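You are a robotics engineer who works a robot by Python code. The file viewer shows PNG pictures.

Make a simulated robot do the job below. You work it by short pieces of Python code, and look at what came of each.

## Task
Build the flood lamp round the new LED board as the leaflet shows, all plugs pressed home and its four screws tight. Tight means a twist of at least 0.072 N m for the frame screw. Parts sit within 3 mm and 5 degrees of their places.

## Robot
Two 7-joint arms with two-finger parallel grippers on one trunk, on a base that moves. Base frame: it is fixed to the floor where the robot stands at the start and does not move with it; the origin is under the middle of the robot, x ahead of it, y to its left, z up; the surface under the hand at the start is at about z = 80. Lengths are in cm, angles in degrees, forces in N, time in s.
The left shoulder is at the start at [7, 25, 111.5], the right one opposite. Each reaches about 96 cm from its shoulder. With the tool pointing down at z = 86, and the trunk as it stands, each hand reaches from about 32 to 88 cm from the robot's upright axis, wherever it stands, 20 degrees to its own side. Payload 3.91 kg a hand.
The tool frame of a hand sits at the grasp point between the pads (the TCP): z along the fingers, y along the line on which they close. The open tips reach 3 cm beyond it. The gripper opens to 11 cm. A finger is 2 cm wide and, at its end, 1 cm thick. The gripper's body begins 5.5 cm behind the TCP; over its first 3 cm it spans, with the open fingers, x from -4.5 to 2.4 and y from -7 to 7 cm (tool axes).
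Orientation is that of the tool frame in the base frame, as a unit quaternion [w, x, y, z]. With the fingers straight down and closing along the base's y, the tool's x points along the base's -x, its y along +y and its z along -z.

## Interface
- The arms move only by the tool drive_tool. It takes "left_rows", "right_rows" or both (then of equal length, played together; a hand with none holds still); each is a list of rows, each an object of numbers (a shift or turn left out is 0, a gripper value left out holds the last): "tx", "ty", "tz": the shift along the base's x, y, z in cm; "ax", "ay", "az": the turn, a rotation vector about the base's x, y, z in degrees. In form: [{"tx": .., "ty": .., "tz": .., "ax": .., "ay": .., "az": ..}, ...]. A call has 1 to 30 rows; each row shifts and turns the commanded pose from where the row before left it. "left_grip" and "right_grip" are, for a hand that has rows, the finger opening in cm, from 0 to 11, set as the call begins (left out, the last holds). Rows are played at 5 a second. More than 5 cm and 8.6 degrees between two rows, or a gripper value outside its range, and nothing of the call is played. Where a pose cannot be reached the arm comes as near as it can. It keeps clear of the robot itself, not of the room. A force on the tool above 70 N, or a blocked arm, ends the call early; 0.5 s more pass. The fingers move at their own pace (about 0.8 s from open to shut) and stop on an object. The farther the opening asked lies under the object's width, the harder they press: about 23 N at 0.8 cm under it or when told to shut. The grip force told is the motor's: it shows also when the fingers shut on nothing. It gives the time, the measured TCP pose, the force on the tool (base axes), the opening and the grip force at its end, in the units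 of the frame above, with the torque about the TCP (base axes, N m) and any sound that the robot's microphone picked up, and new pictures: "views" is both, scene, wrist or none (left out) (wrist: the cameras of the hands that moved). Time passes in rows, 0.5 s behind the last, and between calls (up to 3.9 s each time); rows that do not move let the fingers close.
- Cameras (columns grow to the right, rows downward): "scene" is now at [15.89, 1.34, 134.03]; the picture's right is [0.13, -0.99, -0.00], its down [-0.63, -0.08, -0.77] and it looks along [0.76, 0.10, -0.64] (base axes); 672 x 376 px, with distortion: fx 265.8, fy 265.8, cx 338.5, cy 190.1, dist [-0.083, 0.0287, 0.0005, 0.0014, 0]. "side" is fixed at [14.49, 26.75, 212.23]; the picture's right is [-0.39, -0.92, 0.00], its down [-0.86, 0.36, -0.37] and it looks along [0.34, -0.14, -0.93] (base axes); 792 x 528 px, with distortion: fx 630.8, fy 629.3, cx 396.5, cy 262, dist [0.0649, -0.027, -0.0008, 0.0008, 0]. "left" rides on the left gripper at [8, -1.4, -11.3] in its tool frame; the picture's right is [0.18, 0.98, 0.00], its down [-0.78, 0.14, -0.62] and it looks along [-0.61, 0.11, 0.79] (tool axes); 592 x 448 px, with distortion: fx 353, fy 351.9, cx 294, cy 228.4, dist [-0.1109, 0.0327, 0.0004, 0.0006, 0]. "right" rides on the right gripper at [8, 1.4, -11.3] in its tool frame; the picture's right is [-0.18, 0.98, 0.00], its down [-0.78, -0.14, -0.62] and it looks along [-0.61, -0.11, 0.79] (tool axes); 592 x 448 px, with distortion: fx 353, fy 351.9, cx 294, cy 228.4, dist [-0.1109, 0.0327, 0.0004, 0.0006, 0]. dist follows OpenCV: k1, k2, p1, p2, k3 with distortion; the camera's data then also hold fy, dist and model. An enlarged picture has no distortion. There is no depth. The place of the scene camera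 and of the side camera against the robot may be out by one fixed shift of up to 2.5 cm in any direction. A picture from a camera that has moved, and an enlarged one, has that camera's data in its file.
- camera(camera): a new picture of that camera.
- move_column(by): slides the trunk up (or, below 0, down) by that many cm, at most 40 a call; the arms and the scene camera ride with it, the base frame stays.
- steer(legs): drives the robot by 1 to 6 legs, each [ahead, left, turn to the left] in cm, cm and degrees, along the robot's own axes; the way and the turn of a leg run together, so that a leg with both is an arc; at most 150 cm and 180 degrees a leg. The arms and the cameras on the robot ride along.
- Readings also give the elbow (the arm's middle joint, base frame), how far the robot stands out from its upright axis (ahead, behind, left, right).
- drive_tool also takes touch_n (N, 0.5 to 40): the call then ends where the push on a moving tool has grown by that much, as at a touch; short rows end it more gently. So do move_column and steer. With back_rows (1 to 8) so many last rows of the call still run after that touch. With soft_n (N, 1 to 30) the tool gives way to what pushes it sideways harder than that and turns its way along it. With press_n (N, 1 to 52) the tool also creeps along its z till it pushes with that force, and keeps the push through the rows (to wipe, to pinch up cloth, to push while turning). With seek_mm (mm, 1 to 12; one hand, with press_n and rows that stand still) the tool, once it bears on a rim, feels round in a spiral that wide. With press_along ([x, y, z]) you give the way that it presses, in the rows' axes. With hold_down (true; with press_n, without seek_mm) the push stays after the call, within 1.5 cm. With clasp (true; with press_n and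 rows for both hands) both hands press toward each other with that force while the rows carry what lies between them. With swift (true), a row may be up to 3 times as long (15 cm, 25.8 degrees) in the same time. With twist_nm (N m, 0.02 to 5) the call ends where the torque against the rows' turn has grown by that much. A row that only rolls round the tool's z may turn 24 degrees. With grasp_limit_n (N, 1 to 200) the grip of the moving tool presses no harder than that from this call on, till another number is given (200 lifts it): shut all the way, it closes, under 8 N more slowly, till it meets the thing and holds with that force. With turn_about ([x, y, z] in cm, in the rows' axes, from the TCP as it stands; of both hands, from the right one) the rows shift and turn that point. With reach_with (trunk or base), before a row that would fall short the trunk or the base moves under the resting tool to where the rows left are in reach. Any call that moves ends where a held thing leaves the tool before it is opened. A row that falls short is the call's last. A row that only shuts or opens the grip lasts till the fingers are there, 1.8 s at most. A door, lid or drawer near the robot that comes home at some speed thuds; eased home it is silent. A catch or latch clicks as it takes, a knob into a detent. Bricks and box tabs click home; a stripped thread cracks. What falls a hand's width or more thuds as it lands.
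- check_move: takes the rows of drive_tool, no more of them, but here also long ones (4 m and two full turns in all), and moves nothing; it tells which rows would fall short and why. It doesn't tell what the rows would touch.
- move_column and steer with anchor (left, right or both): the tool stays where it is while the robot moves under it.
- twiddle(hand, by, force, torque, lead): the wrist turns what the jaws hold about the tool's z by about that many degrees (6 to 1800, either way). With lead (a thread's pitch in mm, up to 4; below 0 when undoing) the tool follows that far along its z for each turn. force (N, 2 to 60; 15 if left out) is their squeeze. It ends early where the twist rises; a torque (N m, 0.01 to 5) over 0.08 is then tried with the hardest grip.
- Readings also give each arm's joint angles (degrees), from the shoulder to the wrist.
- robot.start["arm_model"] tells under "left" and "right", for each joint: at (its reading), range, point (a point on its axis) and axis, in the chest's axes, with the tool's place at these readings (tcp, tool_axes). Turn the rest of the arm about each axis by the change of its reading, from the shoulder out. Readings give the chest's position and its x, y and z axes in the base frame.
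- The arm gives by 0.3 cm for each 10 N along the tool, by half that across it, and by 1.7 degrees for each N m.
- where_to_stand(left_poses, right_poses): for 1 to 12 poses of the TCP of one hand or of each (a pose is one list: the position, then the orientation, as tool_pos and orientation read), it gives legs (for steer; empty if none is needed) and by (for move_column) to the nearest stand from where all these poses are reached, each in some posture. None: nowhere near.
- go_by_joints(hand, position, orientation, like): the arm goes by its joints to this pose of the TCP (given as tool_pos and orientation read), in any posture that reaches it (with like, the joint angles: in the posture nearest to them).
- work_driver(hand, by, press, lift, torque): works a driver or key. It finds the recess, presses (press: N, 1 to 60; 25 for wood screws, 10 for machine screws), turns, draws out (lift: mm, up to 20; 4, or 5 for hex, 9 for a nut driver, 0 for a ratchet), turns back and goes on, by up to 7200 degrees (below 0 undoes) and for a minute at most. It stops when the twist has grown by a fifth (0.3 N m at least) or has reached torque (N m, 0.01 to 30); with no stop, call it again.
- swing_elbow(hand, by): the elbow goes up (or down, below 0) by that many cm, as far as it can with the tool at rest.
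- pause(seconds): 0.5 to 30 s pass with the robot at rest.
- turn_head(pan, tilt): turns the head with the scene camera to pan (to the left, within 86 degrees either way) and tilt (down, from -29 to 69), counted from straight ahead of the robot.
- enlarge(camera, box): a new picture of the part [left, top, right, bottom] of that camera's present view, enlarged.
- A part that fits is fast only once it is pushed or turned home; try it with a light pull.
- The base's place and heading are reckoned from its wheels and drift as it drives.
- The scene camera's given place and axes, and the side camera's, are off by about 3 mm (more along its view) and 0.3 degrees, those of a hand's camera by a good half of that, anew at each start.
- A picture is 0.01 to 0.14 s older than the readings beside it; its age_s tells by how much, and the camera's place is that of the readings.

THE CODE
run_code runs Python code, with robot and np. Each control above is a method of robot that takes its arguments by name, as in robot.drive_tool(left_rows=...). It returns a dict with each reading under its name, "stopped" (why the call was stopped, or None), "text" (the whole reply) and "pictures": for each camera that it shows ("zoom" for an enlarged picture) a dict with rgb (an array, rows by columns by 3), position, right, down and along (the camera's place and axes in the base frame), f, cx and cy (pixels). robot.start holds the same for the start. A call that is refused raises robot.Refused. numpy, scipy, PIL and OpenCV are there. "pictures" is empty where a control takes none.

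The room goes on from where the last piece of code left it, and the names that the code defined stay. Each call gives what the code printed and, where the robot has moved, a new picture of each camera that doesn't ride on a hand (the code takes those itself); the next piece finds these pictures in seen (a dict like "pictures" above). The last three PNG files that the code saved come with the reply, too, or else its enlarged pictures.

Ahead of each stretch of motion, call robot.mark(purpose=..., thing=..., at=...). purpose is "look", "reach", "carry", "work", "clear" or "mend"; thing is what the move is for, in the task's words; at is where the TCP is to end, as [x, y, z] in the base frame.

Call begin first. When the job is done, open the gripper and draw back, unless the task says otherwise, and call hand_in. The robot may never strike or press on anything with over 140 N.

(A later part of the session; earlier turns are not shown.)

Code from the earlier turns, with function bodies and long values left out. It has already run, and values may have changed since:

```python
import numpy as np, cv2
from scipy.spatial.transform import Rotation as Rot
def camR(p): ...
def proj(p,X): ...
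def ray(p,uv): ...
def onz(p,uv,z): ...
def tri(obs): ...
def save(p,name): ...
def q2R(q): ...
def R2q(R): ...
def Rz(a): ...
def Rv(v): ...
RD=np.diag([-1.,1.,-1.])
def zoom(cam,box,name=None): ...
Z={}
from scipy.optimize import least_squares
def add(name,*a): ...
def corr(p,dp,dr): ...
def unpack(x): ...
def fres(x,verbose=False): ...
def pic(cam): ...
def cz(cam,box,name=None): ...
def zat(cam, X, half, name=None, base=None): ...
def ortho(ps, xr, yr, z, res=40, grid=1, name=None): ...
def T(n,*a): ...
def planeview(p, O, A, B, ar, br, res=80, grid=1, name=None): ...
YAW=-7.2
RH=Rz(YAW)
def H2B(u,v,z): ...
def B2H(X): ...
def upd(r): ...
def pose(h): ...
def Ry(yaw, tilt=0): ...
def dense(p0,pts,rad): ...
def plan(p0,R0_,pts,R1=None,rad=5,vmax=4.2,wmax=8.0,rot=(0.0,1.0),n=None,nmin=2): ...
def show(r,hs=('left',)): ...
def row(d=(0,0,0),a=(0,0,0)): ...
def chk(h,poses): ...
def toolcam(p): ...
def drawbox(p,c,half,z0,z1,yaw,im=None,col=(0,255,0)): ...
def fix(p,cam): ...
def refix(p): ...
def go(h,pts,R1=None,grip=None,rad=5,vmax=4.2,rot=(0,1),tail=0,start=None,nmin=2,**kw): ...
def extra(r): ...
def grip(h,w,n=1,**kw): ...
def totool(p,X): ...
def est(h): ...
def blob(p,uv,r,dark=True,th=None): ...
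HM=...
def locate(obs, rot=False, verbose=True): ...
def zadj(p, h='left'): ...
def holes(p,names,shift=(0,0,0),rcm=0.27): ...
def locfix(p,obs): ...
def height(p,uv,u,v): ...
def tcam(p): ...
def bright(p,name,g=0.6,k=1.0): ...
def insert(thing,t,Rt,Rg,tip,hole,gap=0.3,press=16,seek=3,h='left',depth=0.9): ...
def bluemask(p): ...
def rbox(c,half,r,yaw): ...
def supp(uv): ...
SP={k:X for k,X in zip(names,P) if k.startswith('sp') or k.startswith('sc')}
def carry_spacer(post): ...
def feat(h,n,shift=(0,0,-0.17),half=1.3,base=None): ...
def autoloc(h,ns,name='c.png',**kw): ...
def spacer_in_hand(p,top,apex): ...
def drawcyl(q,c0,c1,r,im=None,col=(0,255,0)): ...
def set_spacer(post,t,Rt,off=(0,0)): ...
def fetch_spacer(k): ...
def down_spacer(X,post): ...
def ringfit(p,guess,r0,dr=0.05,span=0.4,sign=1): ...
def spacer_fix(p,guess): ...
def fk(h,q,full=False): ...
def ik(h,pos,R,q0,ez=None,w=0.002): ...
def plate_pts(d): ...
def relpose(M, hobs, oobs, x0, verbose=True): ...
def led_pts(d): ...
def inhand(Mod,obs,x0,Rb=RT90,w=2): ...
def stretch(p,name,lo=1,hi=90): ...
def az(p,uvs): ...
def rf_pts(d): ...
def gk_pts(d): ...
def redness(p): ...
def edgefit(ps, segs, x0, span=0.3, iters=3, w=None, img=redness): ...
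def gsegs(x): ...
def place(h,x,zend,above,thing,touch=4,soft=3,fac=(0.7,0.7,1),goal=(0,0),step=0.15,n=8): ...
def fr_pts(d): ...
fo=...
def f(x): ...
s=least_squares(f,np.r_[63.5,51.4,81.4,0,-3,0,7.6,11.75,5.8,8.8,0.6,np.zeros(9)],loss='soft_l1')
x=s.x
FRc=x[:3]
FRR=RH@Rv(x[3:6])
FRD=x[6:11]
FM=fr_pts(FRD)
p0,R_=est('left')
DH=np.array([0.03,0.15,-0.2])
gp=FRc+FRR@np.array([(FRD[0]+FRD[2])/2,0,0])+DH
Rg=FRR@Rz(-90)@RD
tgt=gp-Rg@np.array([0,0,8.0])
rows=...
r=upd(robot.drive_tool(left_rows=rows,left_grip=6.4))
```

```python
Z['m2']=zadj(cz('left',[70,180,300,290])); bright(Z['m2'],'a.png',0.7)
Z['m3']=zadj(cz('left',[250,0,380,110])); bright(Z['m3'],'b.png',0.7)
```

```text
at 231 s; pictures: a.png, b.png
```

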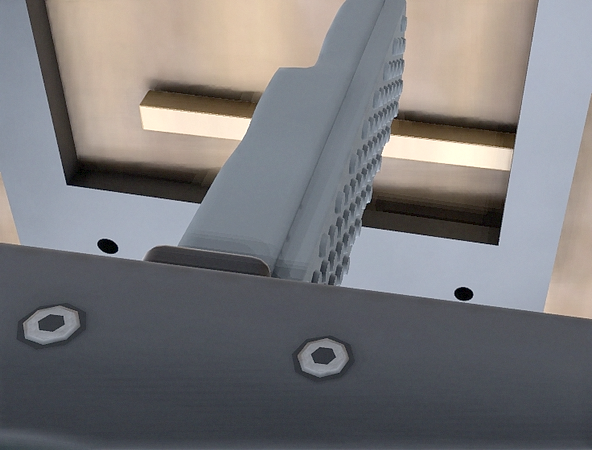

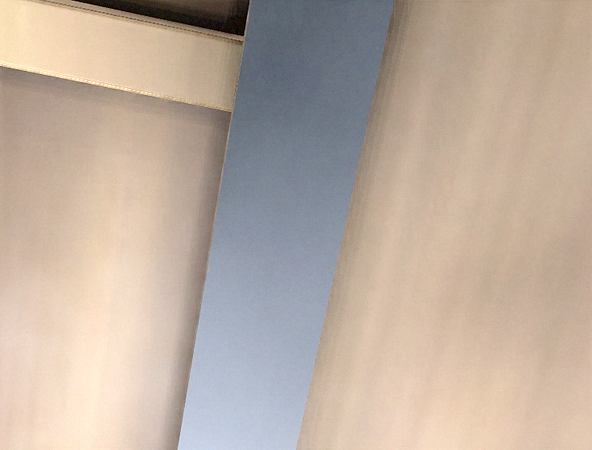

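```python
p=Z['m2']
pts=[(Z['m2'],'hNR',(107.5,246)),(Z['m2'],'hFR',(463.5,294)),(Z['m2'],'iNR',(66,185)),(Z['m2'],'iFR',(499,245))]
lines=[(Z['m3'],FRD[2],(249,5)),(Z['m3'],FRD[2],(179,445)),(Z['m3'],FRD[0],(393,5)),(Z['m3'],FRD[0],(297,445))]
def f(x):
    R=RH@Rv(x[3:6]); r=[proj(q,x[:3]+R@np.array(FM[n]))-uv for q,n,uv in pts]
    for q,u_,uv in lines:
        a,b=proj(q,x[:3]+R@[u_,0,0]),proj(q,x[:3]+R@[u_,6,0]); t_=(b-a)/np.linalg.norm(b-a); r.append([t_[0]*(uv[1]-a[1])-t_[1]*(uv[0]-a[0])])
    return np.r_[np.concatenate(r),(x[3:5]-[0.1,-3.25])*5]
s=least_squares(f,np.r_[FRc,0,-3.25,0]); x=s.x; print(x,np.round(s.fun,1))
FR2=RH@Rv([0.1,-3.25,x[5]]); gp2=x[:3]+RH@Rv(x[3:6])@np.array([(FRD[0]+FRD[2])/2,0,0]); print(gp2,gp,totool(p,gp2))
Rg=FR2@Rz(-90)@RD; tgt=gp2-Rg@np.array([0,0,2.33])-[0.05,0,0]
if np.linalg.norm(gp2-gp)<0.6:
    robot.mark(purpose='reach',thing='frame',at=tgt.tolist())
    r=go('left',[tgt-Rg@np.array([0,0,2.2]),tgt],Rg,start=(p['tcp'],p['Rt']),grip=3.2,vmax=1.2,rad=1)
    Z['m4']=zadj(cz('left',[200,20,420,280])); bright(Z['m4'],'a.png',0.7); print(totool(Z['m4'],gp2))
```

```text
[63.701 51.544 81.276  0.031 -3.28  -0.076] [-0.1  1.2  0.9  0.1  0.6 -0.5 -0.8 -0.9  0.1  1.9 -1.  -0.5 -0.3 -0.2]
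[70.441 50.684 81.665] [70.392 50.665 81.683] [0.116 0.046 8.019]
t 233.0 stopped None
left [70.43 50.73 83.95] H [22.164 30.911 83.95 ] rot [  2.981  -2.722 -97.345] F [-0.2, -0.4, 0.1] M [-0.01, 0.01, 0.0] w 3.14 gf 0.1
   q [87.8, 53.1, -100.9, 58.5, 95.4, -74.8, -92.4] elbow [32.51, 51.56, 110.41]
[0.021 0.036 2.343]
at 233 s; pictures: scene, side, a.png
```

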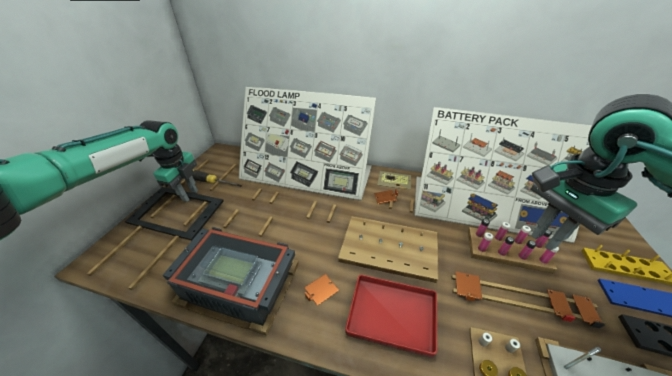

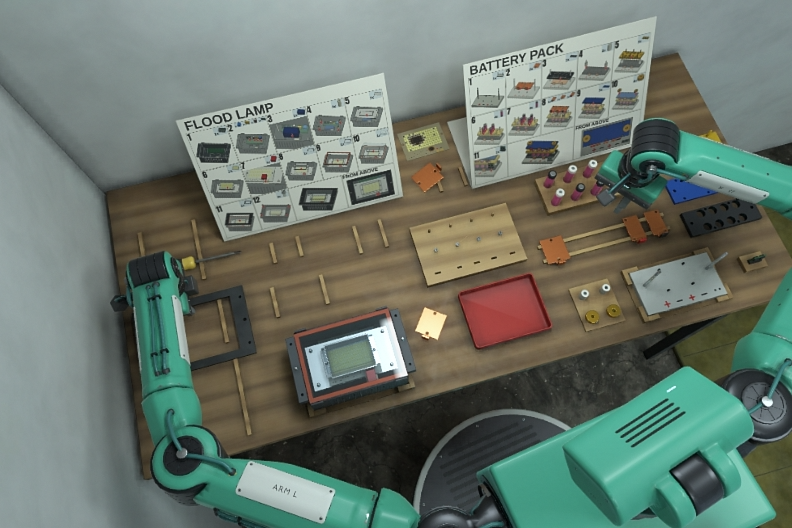

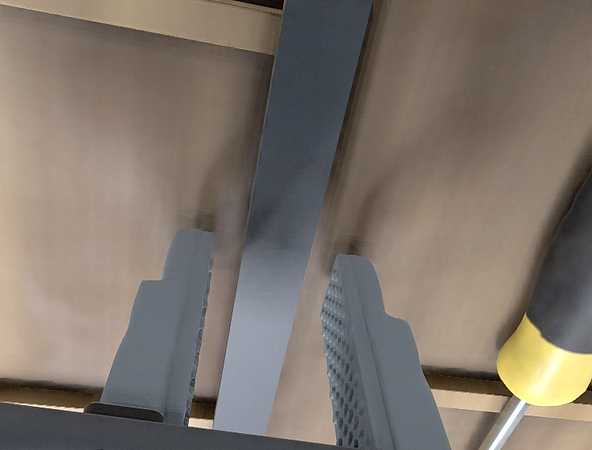

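```python
r=grip('left',0,2)
p0,R_=est('left'); tgt=p0+[0,0,4.5]
robot.mark(purpose='carry',thing='frame',at=tgt.tolist())
r=go('left',[tgt],None,vmax=1.0,tail=2)
Z['sFr2']=cz('side',[120,278,270,392]); stretch(Z['sFr2'],'a.png',1,95)
Z['hFr2']=cz('scene',[110,165,235,250]); stretch(Z['hFr2'],'b.png',1,90)
```

```text
t 233.7 stopped None
left [70.44 50.76 83.93] H [22.17  30.942 83.93 ] rot [  2.852  -2.852 -97.345] F [0.1, -0.3, -0.1] M [-0.04, -0.09, -0.06] w 1.65 gf 23.3
   q [87.8, 53.1, -100.9, 58.4, 95.4, -74.9, -92.5] elbow [32.51, 51.56, 110.41]
  * left_mean force : [0.63, -0.03, 0.64]
  * right_mean force : [-0.06, 0.17, 0.14]
t 235.8 stopped None
left [70.45 50.71 88.53] H [22.186 30.894 88.53 ] rot [  2.594  -2.724 -97.274] F [-0.1, 0.2, -1.3] M [-0.04, -0.14, -0.03] w 1.65 gf 23.0
   q [91.2, 53.9, -99.2, 59.6, 94.8, -79.7, -92.1] elbow [32.18, 52.15, 112.05]
  * left_mean force : [-0.11, -0.13, -2.06]
  * right_mean force : [-0.01, 0.49, -0.11]
at 236 s; pictures: scene, side, a.png, b.png
```

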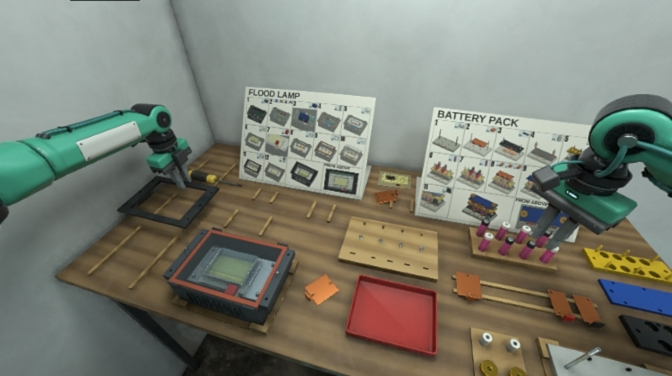

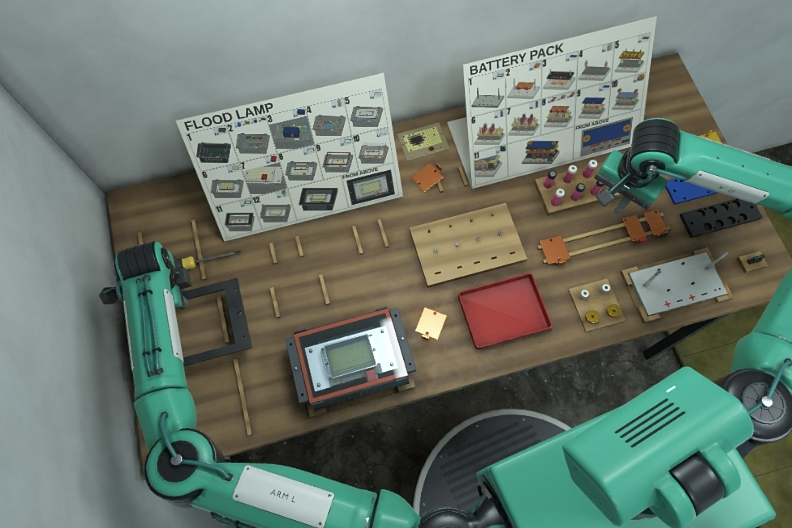

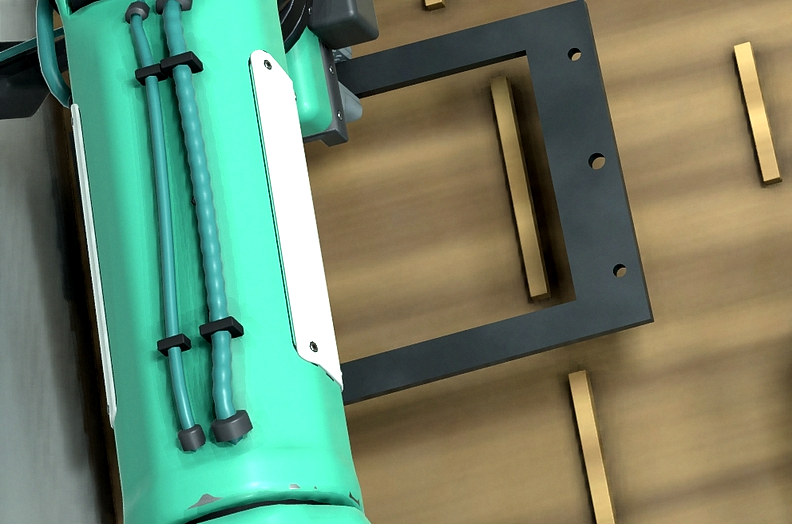

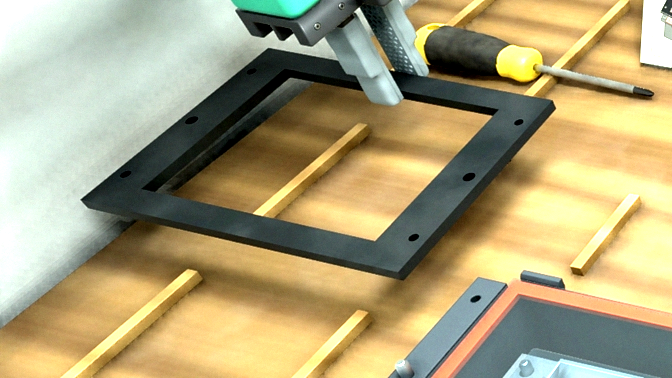

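```python
ob=[('sFr2','hFR',(574.5,54.5)),('sFr2','dR',(597,161)),('sFr2','hNR',(620,270.5)),('sFr2','NR',(653,319)),('sFr2','iNR',(576,299)),('sFr2','iFR',(526,50)),
('hFr2','hFR',(519,122)),('hFr2','dR',(469,177)),('hFr2','hNR',(414,237.5)),('hFr2','hFL',(252,71)),('hFr2','dL',(191.5,120.5)),('hFr2','hNL',(126,174)),('hFr2','NL',(81,199))]
def f(x): return np.r_[np.concatenate([proj(corr(Z[k],x[6:9]*(k[0]=='h'),np.zeros(3)),x[:3]+RH@Rv(x[3:6])@np.array(FM[n]))-uv for k,n,uv in ob]),x[6:9]/0.08]
s=least_squares(f,np.r_[63.6,51.4,86,0,-3,0,0,0,0]); x=s.x; print(x,np.round(s.fun,1))
p0,R_=est('left'); FinT=(R_.T@(x[:3]+DH-p0),R_.T@RH@Rv(x[3:6])); print('in tool',FinT[0])
Rend=RH@FinT[1].T; print(Rot.from_matrix(Rend@Ry(YAW-90).T).as_rotvec(degrees=True))
if abs(x[4]+3.25)<4:
    tgt=H2B(0,0,91.3)+DH-Rend@FinT[0]; print(B2H(tgt))
    robot.mark(purpose='carry',thing='frame',at=tgt.tolist())
    r=go('left',[np.r_[p0[:2]-[0.3,0.5],tgt[2]+1.2],tgt+[0,0,1.2],tgt],Rend,rad=[5,1.0],vmax=2.4,rot=(0,0.3))
    Z['sH30']=cz('side',[276,292,428,415]); stretch(Z['sH30'],'a.png',1,92); Z['hH30']=cz('scene',[145,205,305,320]); stretch(Z['hH30'],'b.png',1,90)
```

```text
[63.603 51.317 86.069 -0.101 -3.248 -0.179 -0.    -0.002  0.005] [ 0.5 -0.4  0.9 -0.1  0.4 -0.2 -1.3 -0.6  0.2  0.6 -0.7  0.7 -0.2  0.   0.3 -0.1 -0.1  0.1 -0.2 -0.1  0.3 -0.6  0.2  0.1 -0.3  0.5 -0.  -0.   0.1]
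in tool [-0.037 -6.924  2.273]
[ 0.156 -0.123  0.038]
[ 6.93   0.187 93.385]
t 240.7 stopped None
left [51.41 22.46 93.37] H [ 6.837  0.48  93.37 ] rot [  0.259   0.13  -97.056] F [-0.4, 0.9, -2.1] M [-0.05, -0.16, 0.01] w 1.65 gf 22.6
   q [99.5, 56.0, -100.7, 116.5, 93.0, -85.3, -37.4] elbow [30.69, 53.07, 115.6]
at 241 s; pictures: scene, side, a.png, b.png
```

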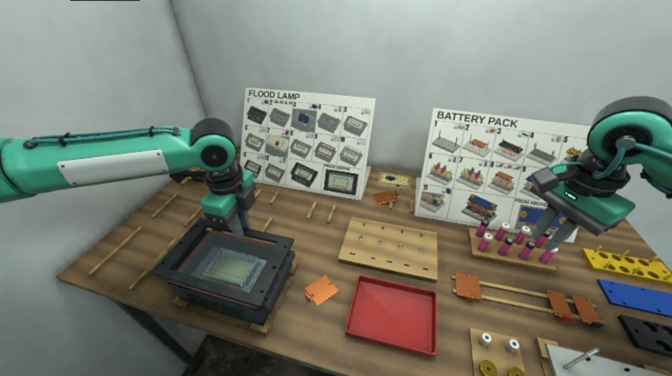

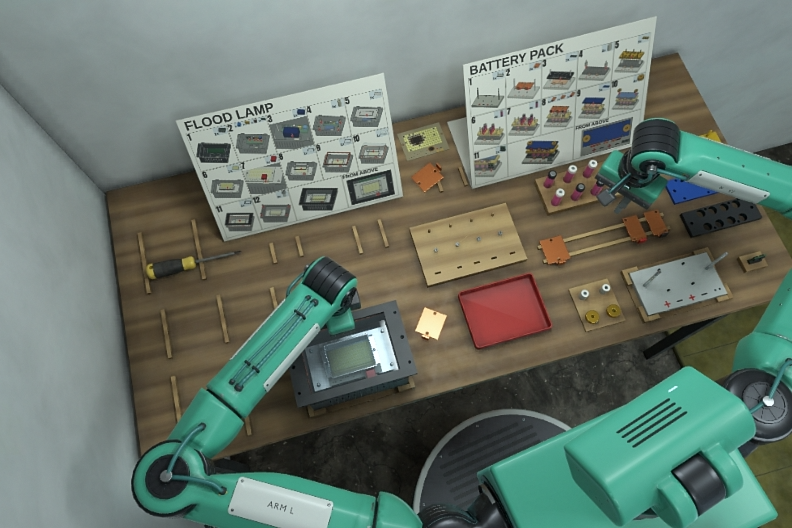

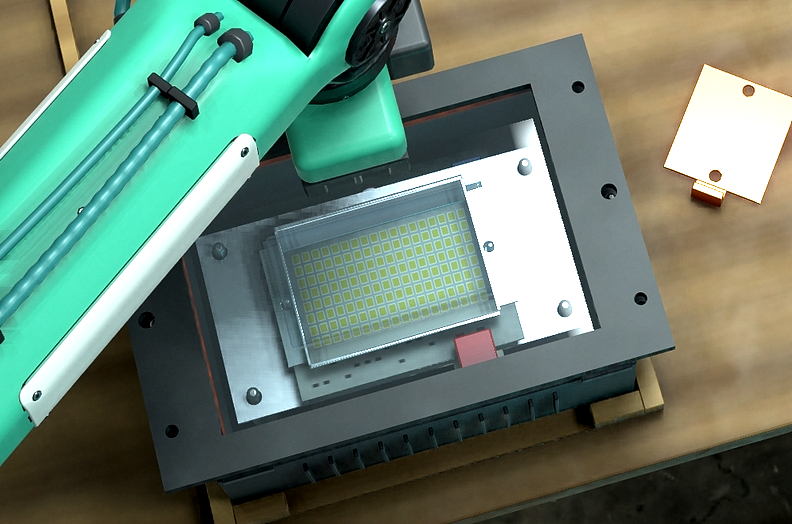

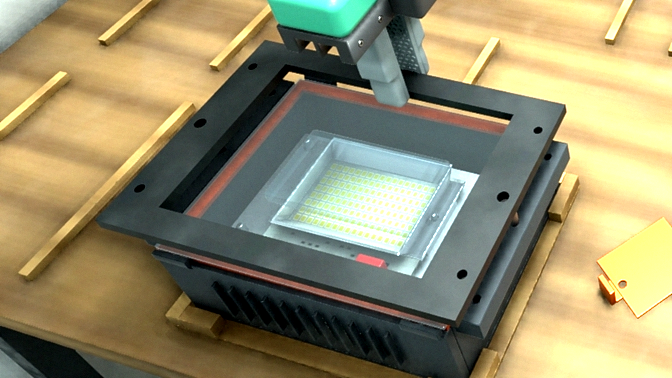

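```python
hobs=[('sH29',n,blob(Z['sH29'],uv,9)[0]) for n,uv in(('hFL',(135,222)),('hNL',(184,437)),('hFR',(581.5,100)),('hNR',(642.5,307.5)))]+[('sH29','dL',(155,323.5)),('sH29','dR',(611,197)),
('hH30','hFR',(547.5,157)),('hH30','hNR',(477.5,298.5)),('hH30',(7.1,9.81,87.9),(301,79)),('hH30',(-7.1,-9.81,87.9),(445,329))]
oobs=[('sH30','hFR',(578,87)),('sH30','dR',(609,191)),('sH30','hNR',(641,299)),('sH30','dL',(146.5,320)),('sH30','hNL',(171.5,431.5)),('sH30','FR',(581.5,34)),('sH30','NR',(675.5,346)),('sH30','NL',(163,491)),('sH30','iNL',(222,434)),('sH30','iNR',(598,328)),
('hH30','hFR',(538,130)),('hH30','dR',(503.5,196.5)),('hH30','hNR',(462.5,274.5)),('hH30','hFL',(252,66)),('hH30','dL',(200,123)),('hH30','hNL',(140,188.5)),('hH30','NL',(95,218)),('hH30','NR',(459,321))]
x=relpose(FM,hobs,oobs,[0,0,91.3,0,0,0])
```

```text
res [-0.2  0.1 -0.2 -0.1 -0.1 -0.2 -0.2  0.9  0.5  0.3  0.3  0.2  0.1 -1.5 -1.1 -0.4  1.   0.9  0.6 -0.1 -0.3  0.2 -0.1  0.3 -0.8 -0.3 -0.8 -0.2 -0.1
 -0.6  0.3 -0.8 -0.5 -0.   0.8  0.3  0.4  0.3  1.2 -0.2  0.3  0.3  0.2  0.4  0.2  0.   0.7 -0.  -0.  -0.3 -0.3 -0.4 -0.3  1.7 -3.2 -0.1] 
pose [-0.196  0.18  91.287  0.259  0.072  0.055] sd [0.021 0.015 0.061 0.192 0.238 0.073] 
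cams ['scene', 'side'] [-0.087  0.114 -0.044 -0.069  0.048 -0.03  -0.056 -0.038 -0.027 -0.021  0.026  0.058]
at 241 s; pictures: none, as the robot has not moved
```

```python
r=place('left',x,89.15,1.15,'frame',goal=(-0.02,0),touch=7,soft=4,n=12,fac=(0.5,0.5,1))
Z['sH31']=cz('side',[276,292,428,415]); stretch(Z['sH31'],'a.png',1,92); Z['hH31']=cz('scene',[145,205,305,320]); stretch(Z['hH31'],'b.png',1,90)
```

```text
t 244.2 stopped stopped in row 15 (left hand): the force on the tool changed by as much as was asked; the commanded pose now lies on the row's line, as far along as the tool got
left [51.56 22.15 91.2 ] H [ 7.025  0.191 91.2  ] rot [  0.259   0.259 -97.056] F [0.4, 0.1, -0.8] M [0.02, -0.08, -0.04] w 1.65 gf 23.0
   q [97.1, 55.6, -101.3, 116.1, 90.9, -83.6, -37.1] elbow [30.98, 53.21, 114.39]
  * stopped in row 15 (left hand) : the force on the tool changed by as much as was asked; the commanded pose now lies on the row's line, as far along as the tool got
went [ 0.188 -0.22  -2.229] expected [ 0.151 -0.202 -2.133]
at 244 s; pictures: scene, side, a.png, b.png
```

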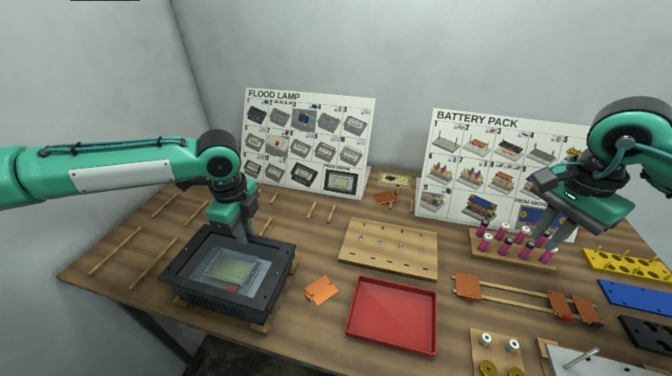

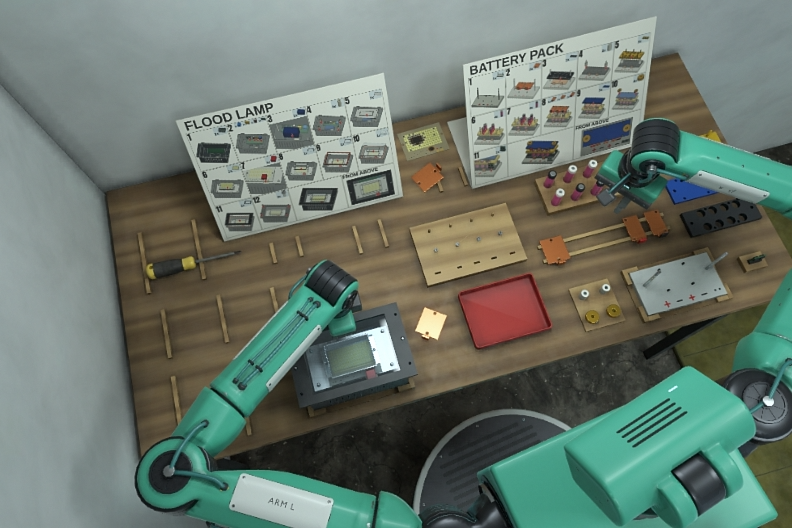

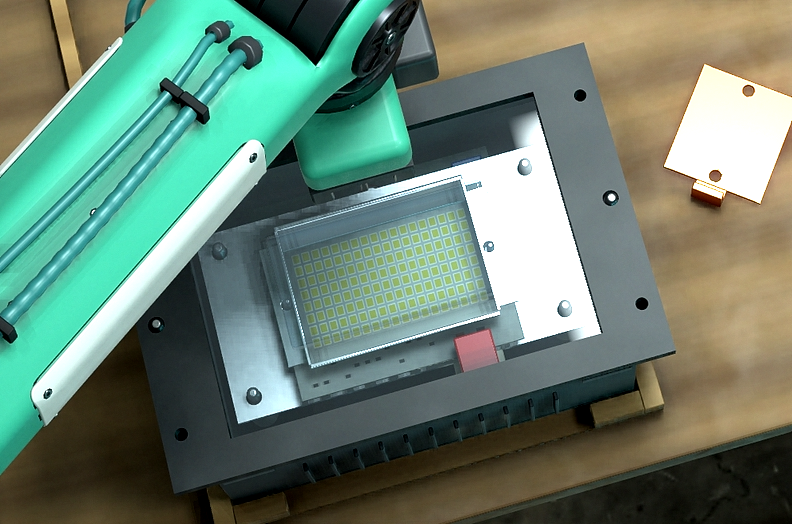

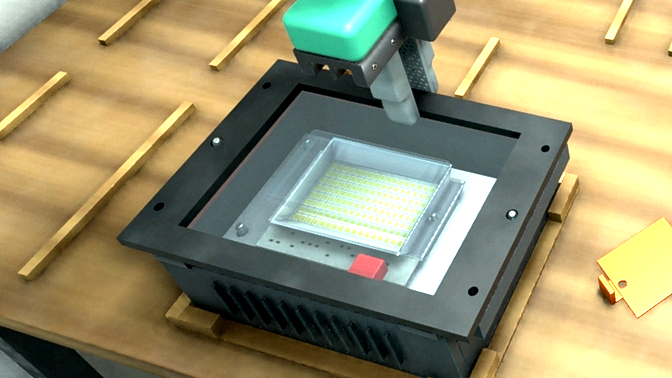

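```python
p0,R_=est('left')
tgt=np.r_[SP['sc1'][:2]+[0.0,0.1],88.0]
robot.mark(purpose='reach',thing='frame screw',at=tgt.tolist())
rows=[row(),row((0,0,0.3))]+plan(p0+[0,0,0.3],R_,[np.r_[p0[:2],94.6],np.r_[tgt[:2],94.6],tgt],Ry(YAW-90),rad=[2.2,5.5])
r=upd(robot.drive_tool(left_rows=rows,left_grip=2.5)); show(r); extra(r)
Z['w1']=zadj(cz('left',[245,105,345,180])); bright(Z['w1'],'a.png',0.8)
Z['hW1']=cz('scene',[355,225,411,257],'b.png')
Z['sH32']=cz('side',[276,292,428,415]); stretch(Z['sH32'],'c.png',1,92); Z['hH32']=cz('scene',[145,205,305,320])
```

```text
t 247.4 stopped None
left [60.35 -3.12 87.78] H [ 18.912 -23.778  87.78 ] rot [ -0.13    0.13  -97.057] F [0.1, 0.3, -0.5] M [0.01, -0.01, 0.02] w 2.45 gf 0.1
   q [91.0, 16.9, -99.3, 87.6, 91.3, -80.9, -26.7] elbow [45.66, 30.8, 112.85]
at 247 s; pictures: scene, side, a.png, b.png, c.png
```

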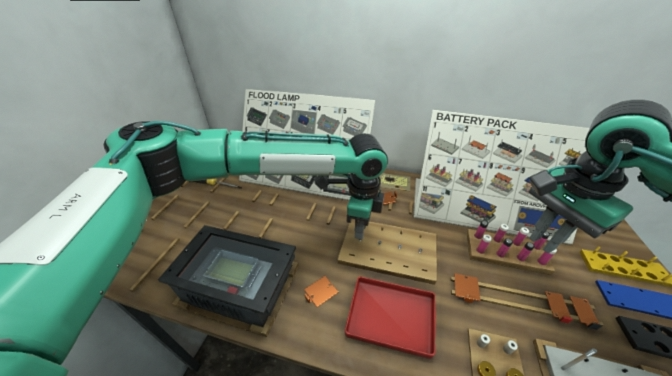

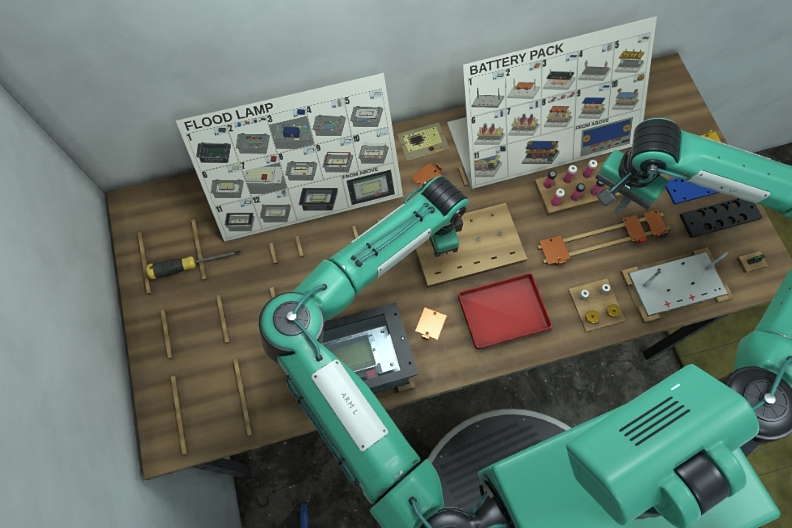

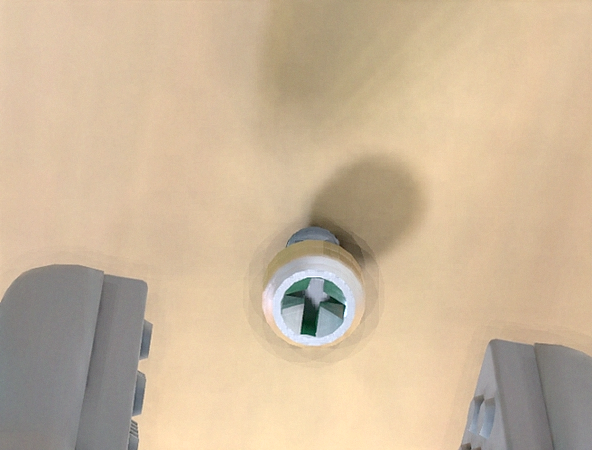

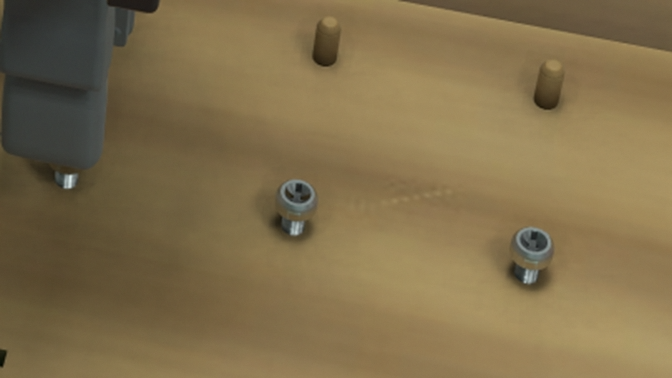

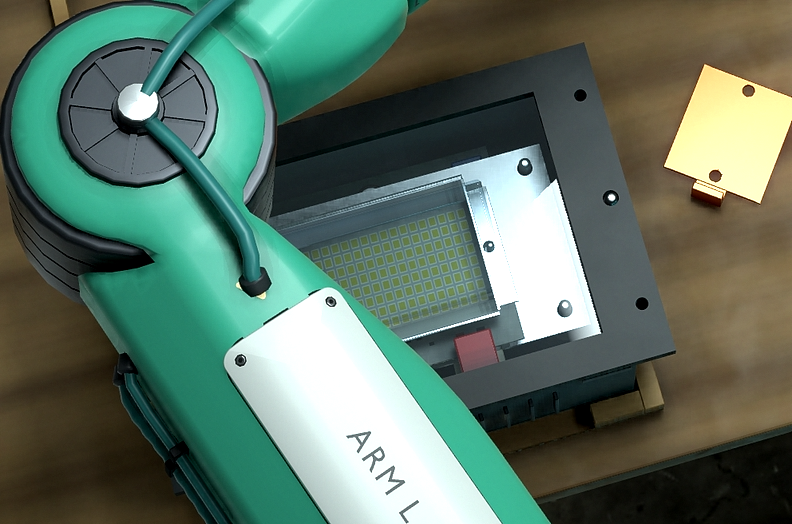

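```python
p=Z['w1']; ztop=82.95-0.22
X=onz(p,(313,307.5),ztop); print('top',X,totool(p,X))
d=np.dot(X-p['position'],p['along']); sc=p['f']/d; print('head dia',104/sc,'shank',54/sc,'top ring',83/sc)
ex=p['Rt'][:,0]
def zat_(q,uv,xy): return least_squares(lambda z: proj(q,np.r_[xy,z[0]])-uv,[82.5]).x[0]
print('head underside',zat_(p,(316,240),(X+ex*52/sc)[:2])-ztop,'holder top',zat_(p,(313,226),(X+ex*27/sc)[:2])-ztop)
q=Z['hW1']; X2=onz(q,(297,191),82.95); dd=np.r_[(q['position']-X2)[:2],0]; dd/=np.linalg.norm(dd); print(X2,SP['sc2'])
print('scene: underside',zat_(q,(294,220),(X2+dd*0.45)[:2])-82.95,'holder',zat_(q,(292,237),(X2+dd*0.24)[:2])-82.95, 'chamfer end',zat_(q,(296,212),(X2+dd*0.45)[:2])-82.95)
Z['w2']=cz('left',[225,195,325,270]); bright(Z['w2'],'a.png',0.8)
Z['hW2']=cz('scene',[385,236,413,252],'b.png')
```

```text
top [60.371 -3.262 82.73 ] [-0.07   0.16   5.127]
head dia 0.8966650778255187 shank 0.4655760981017117 top ring 0.7156077063415198
head underside -0.4028933734705191 holder top -1.1613834712545241
[59.7   -8.209 82.95 ] [59.623 -8.115 82.939]
scene: underside -0.4150480218082464 holder -1.240851275034089 chamfer end -0.14473785662822536
at 247 s; pictures: a.png, b.png
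```

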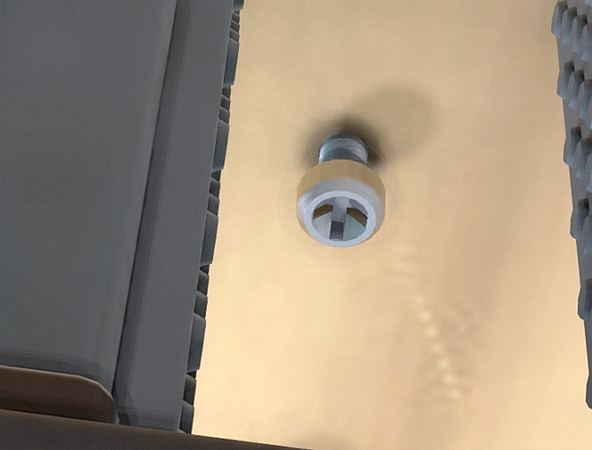

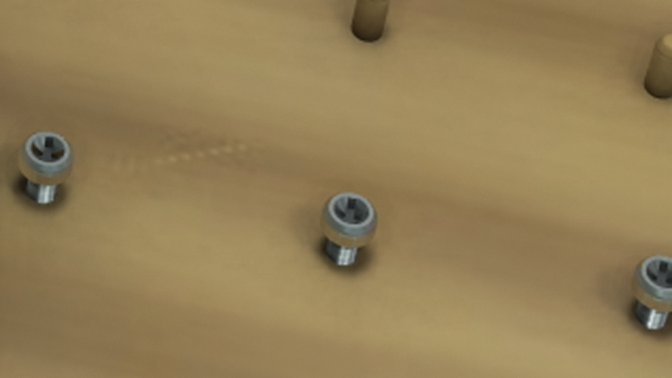

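```python
ZT=83.0-0.2
def screw_fix(p,guess):
    X,s=ringfit(p,guess,0.285,0.03,span=0.3); print('recess rim',proj(p,X),round(float(s),2),B2H(X),totool(p,X)); return X
X=screw_fix(p,onz(p,(313,307.5),ZT))
def down_screw(X):
    tgt=np.r_[X[:2]+[-0.06,0],ZT+2.42]
    robot.mark(purpose='reach',thing='frame screw',at=tgt.tolist())
    r=go('left',[tgt+[0,0,1.2],tgt],None,vmax=1.0,rad=0.8)
    Z['w3']=zadj(cz('left',[245,130,345,205])); bright(Z['w3'],'a.png',0.8)
    X2=screw_fix(Z['w3'],X); return X2,totool(Z['w3'],X2)
X2,o=down_screw(X)
```

```text
recess rim [313.107 306.372] 5.98 [ 18.943 -23.871  82.8  ] [-0.025  0.151  5.057]
t 248.6 stopped None
left [60.34 -3.26 85.23] H [ 18.92  -23.918  85.23 ] rot [ -0.13    0.13  -97.057] F [0.3, 0.5, 0.2] M [0.0, 0.04, 0.0] w 2.45 gf 0.2
   q [88.8, 16.5, -100.2, 86.7, 89.3, -79.3, -26.8] elbow [45.84, 30.46, 111.62]
recess rim [305.506 306.051] 6.05 [ 18.946 -23.852  82.8  ] [0.024 0.058 2.446]
at 249 s; pictures: scene, side, a.png
```

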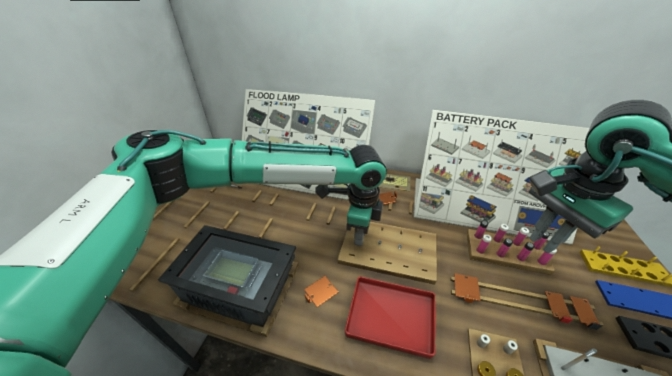

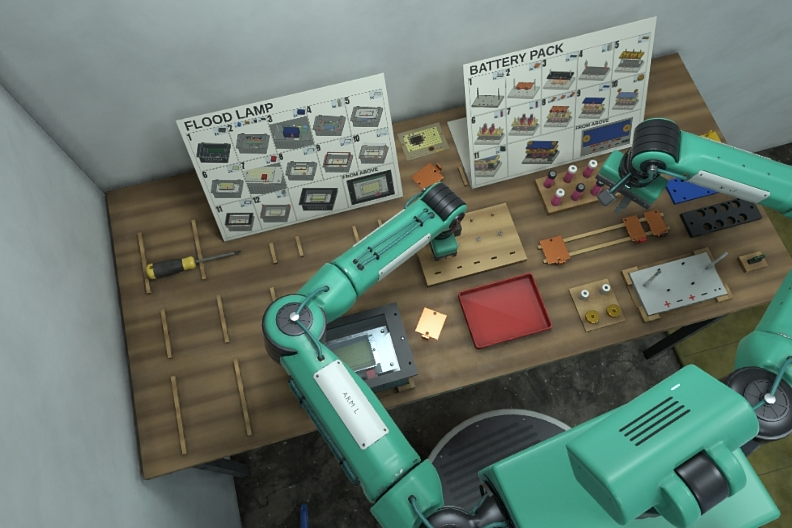

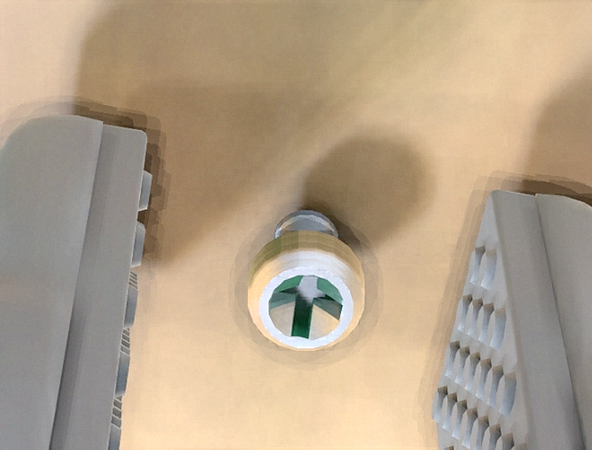

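```python
import inspect
p=pic('left'); save(p,'a.png')
print(est('left'))
```

```text
(array([60.318, -3.214, 85.246]), array([[ 0.124,  0.992, -0.002],
       [ 0.992, -0.124, -0.   ],
       [-0.   , -0.002, -1.   ]]))
at 249 s; pictures: a.png
```

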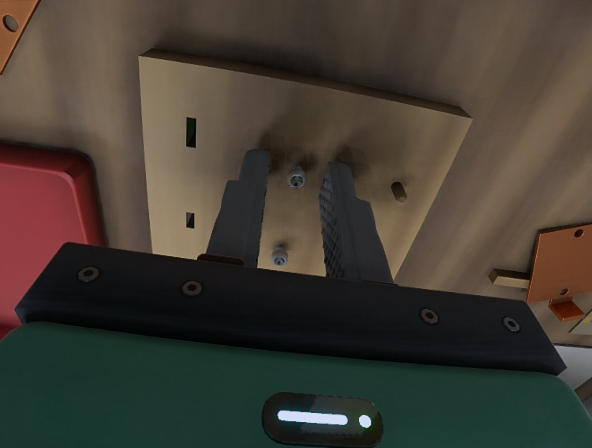

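```python
p=pic('scene'); save(p,'a.png'); p2=pic('side'); save(p2,'b.png')
print(p['position'],p['along'])
```

```text
[ 16.277  -4.104 134.907] [ 0.761  0.108 -0.639]
at 249 s; pictures: a.png, b.png
```

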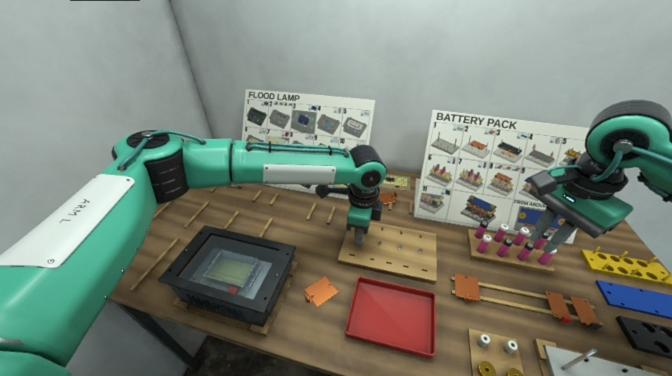

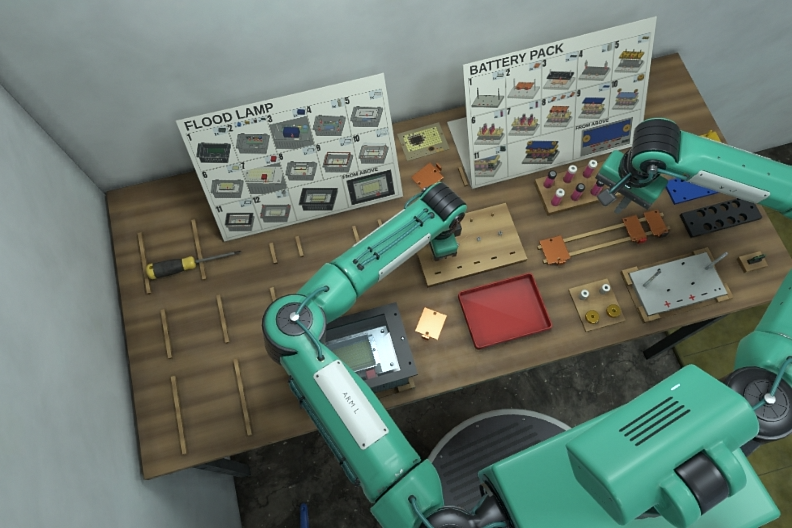

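```python
z=zoom('side',[205,165,405,245]); save(z,'a.png')
z=zoom('side',[130,225,260,300]); save(z,'b.png')
z=zoom('side',[245,185,305,230]); save(z,'c.png')
```

```text
at 249 s; pictures: a.png, b.png, c.png
```

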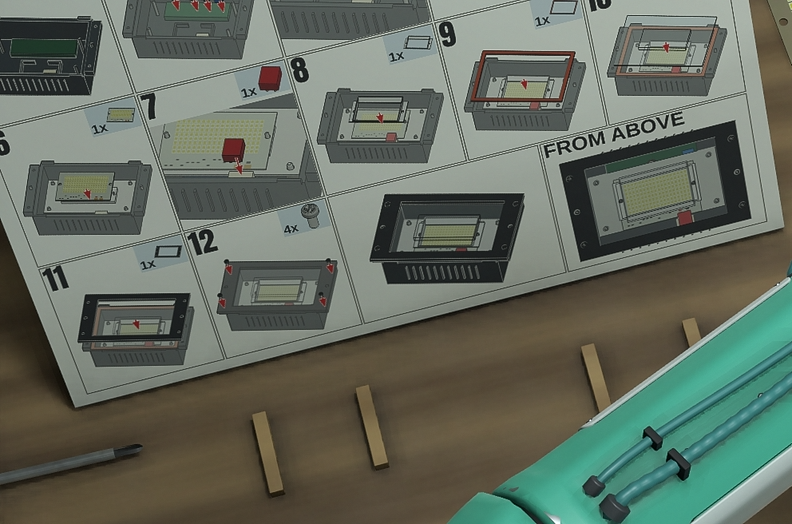

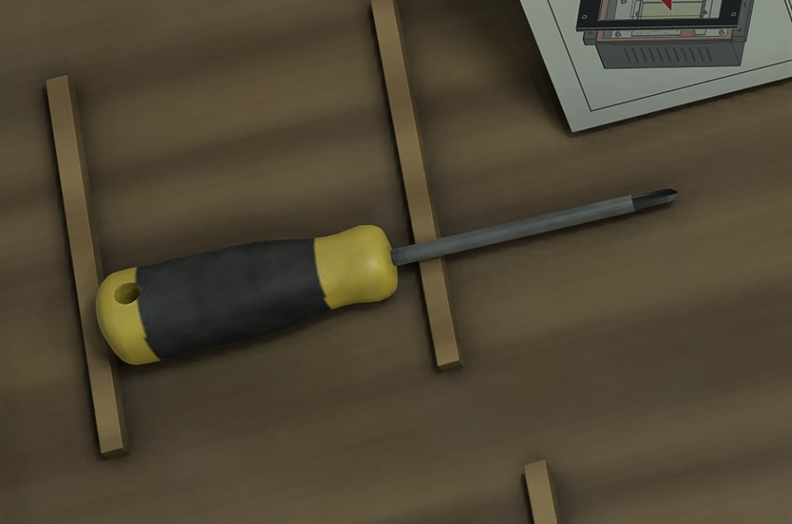

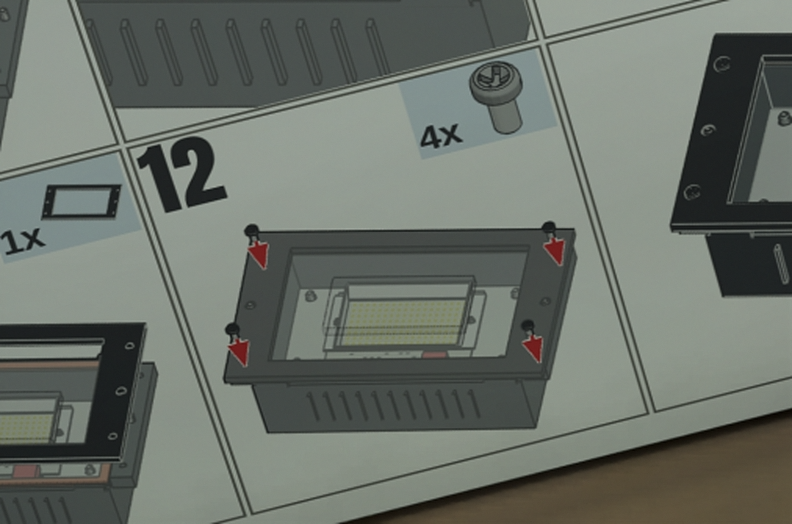

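```python
t,Rt=est('left')
robot.mark(purpose='reach',thing='frame screw',at=t.tolist())
r=grip('left',0,1)
Z['w3']=zadj(cz('left',[245,130,345,205])); bright(Z['w3'],'a.png',0.8)
X3=screw_fix(Z['w3'],X2)
print(HM)
```

```text
t 249.2 stopped None
left [60.33 -3.27 85.21] H [ 18.911 -23.929  85.21 ] rot [ -0.13    0.13  -97.057] F [0.3, -1.1, 0.0] M [0.01, -0.01, 0.0] w 0.8 gf 22.9
   q [88.8, 16.4, -100.2, 86.7, 89.4, -79.4, -26.8] elbow [45.7, 30.56, 111.34]
  * left_mean force : [0.08, 0.0, -0.52]
  * right_mean force : [-0.17, -0.29, -0.08]
recess rim [292.274 303.207] 3.4 [ 18.83  -23.842  82.8  ] [ 0.042 -0.045  2.427]
{'chg1': (4.18, 4.12, 82.42), 'chg2': (4.18, 3.12, 82.42), 'cap1': (4.18, 0.32, 82.42), 'cap2': (4.18, -0.28, 82.42), 'fus1': (4.18, -1.92, 82.42), 'fus2': (4.18, -2.82, 82.42), 'rel1': (4.18, -4.55, 82.42), 'rel2': (4.18, -5.35, 82.42), 'pFL': (3.57, 7.57, 86.05), 'pFR': (3.57, -7.57, 86.05), 'pNL': (-3.57, 7.57, 86.05), 'pNR': (-3.57, -7.57, 86.05), 'hFL': (5.18, 10.85, 88.36), 'hFR': (5.18, -10.85, 88.36), 'hNL': (-5.18, 10.85, 88.36), 'hNR': (-5.18, -10.85, 88.36), 'dL': (0, 10.87, 89.27), 'dR': (0, -10.87, 89.27), 'soc1': (-5.78, -2.56, 86.32), 'soc2': (-5.78, -3.36, 86.32), 'pinL': (np.float64(-0.07629432668690576), np.float64(4.940978707854186), np.float64(87.01368531091437)), 'pinR': (np.float64(-0.08559609541761376), np.float64(-4.910689641102322), np.float64(86.98195771855568))}
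at 249 s; pictures: scene, side, a.png
```

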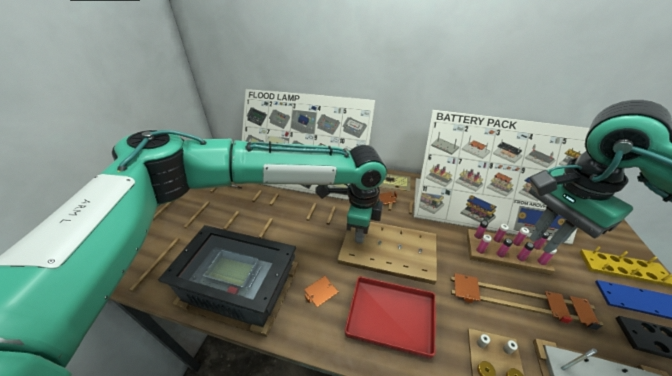

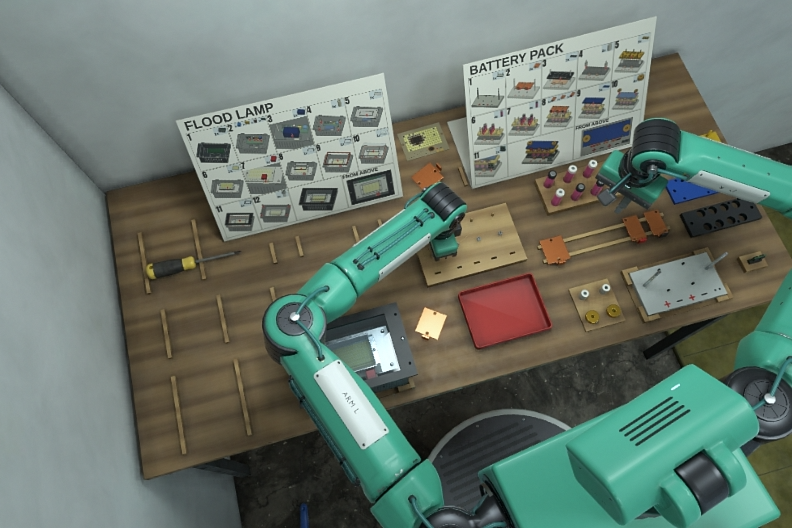

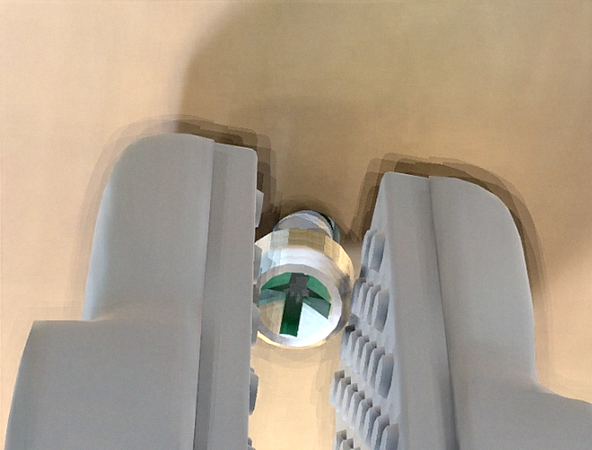

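```python
for k in ('FL','FR','NL','NR'): HM['f'+k]=(HM['h'+k][0],HM['h'+k][1],89.15)
RG=Ry(YAW-90)
t,Rt=est('left')
hov=H2B(5.18,-10.85,95.0)+[DH[0],DH[1],0]
robot.mark(purpose='carry',thing='frame screw',at=hov.tolist())
r=go('left',[t+[0,0,3.5],np.r_[t[:2]+0.25*(hov[:2]-t[:2]),95.6],hov+[0,0,0.5],hov],RG,rad=2.5,vmax=3.2,start=(t,Rt))
p=pic('left'); bright(p,'a.png',0.7)
Z['w3']=zadj(cz('left',[245,110,345,185])); bright(Z['w3'],'b.png',0.7)
print(proj(pic('scene'),hov-[0,0,3]))
```

```text
t 251.9 stopped None
left [48.57 11.71 95.07] H [  5.367 -10.541  95.07 ] rot [ -0.     -0.13  -97.218] F [1.0, 0.2, 0.1] M [0.0, -0.02, -0.02] w 0.8 gf 23.1
   q [97.9, 43.5, -95.8, 119.8, 94.6, -86.8, -21.3] elbow [37.27, 47.11, 116.17]
[284.901 244.823]
at 252 s; pictures: scene, side, a.png, b.png
```

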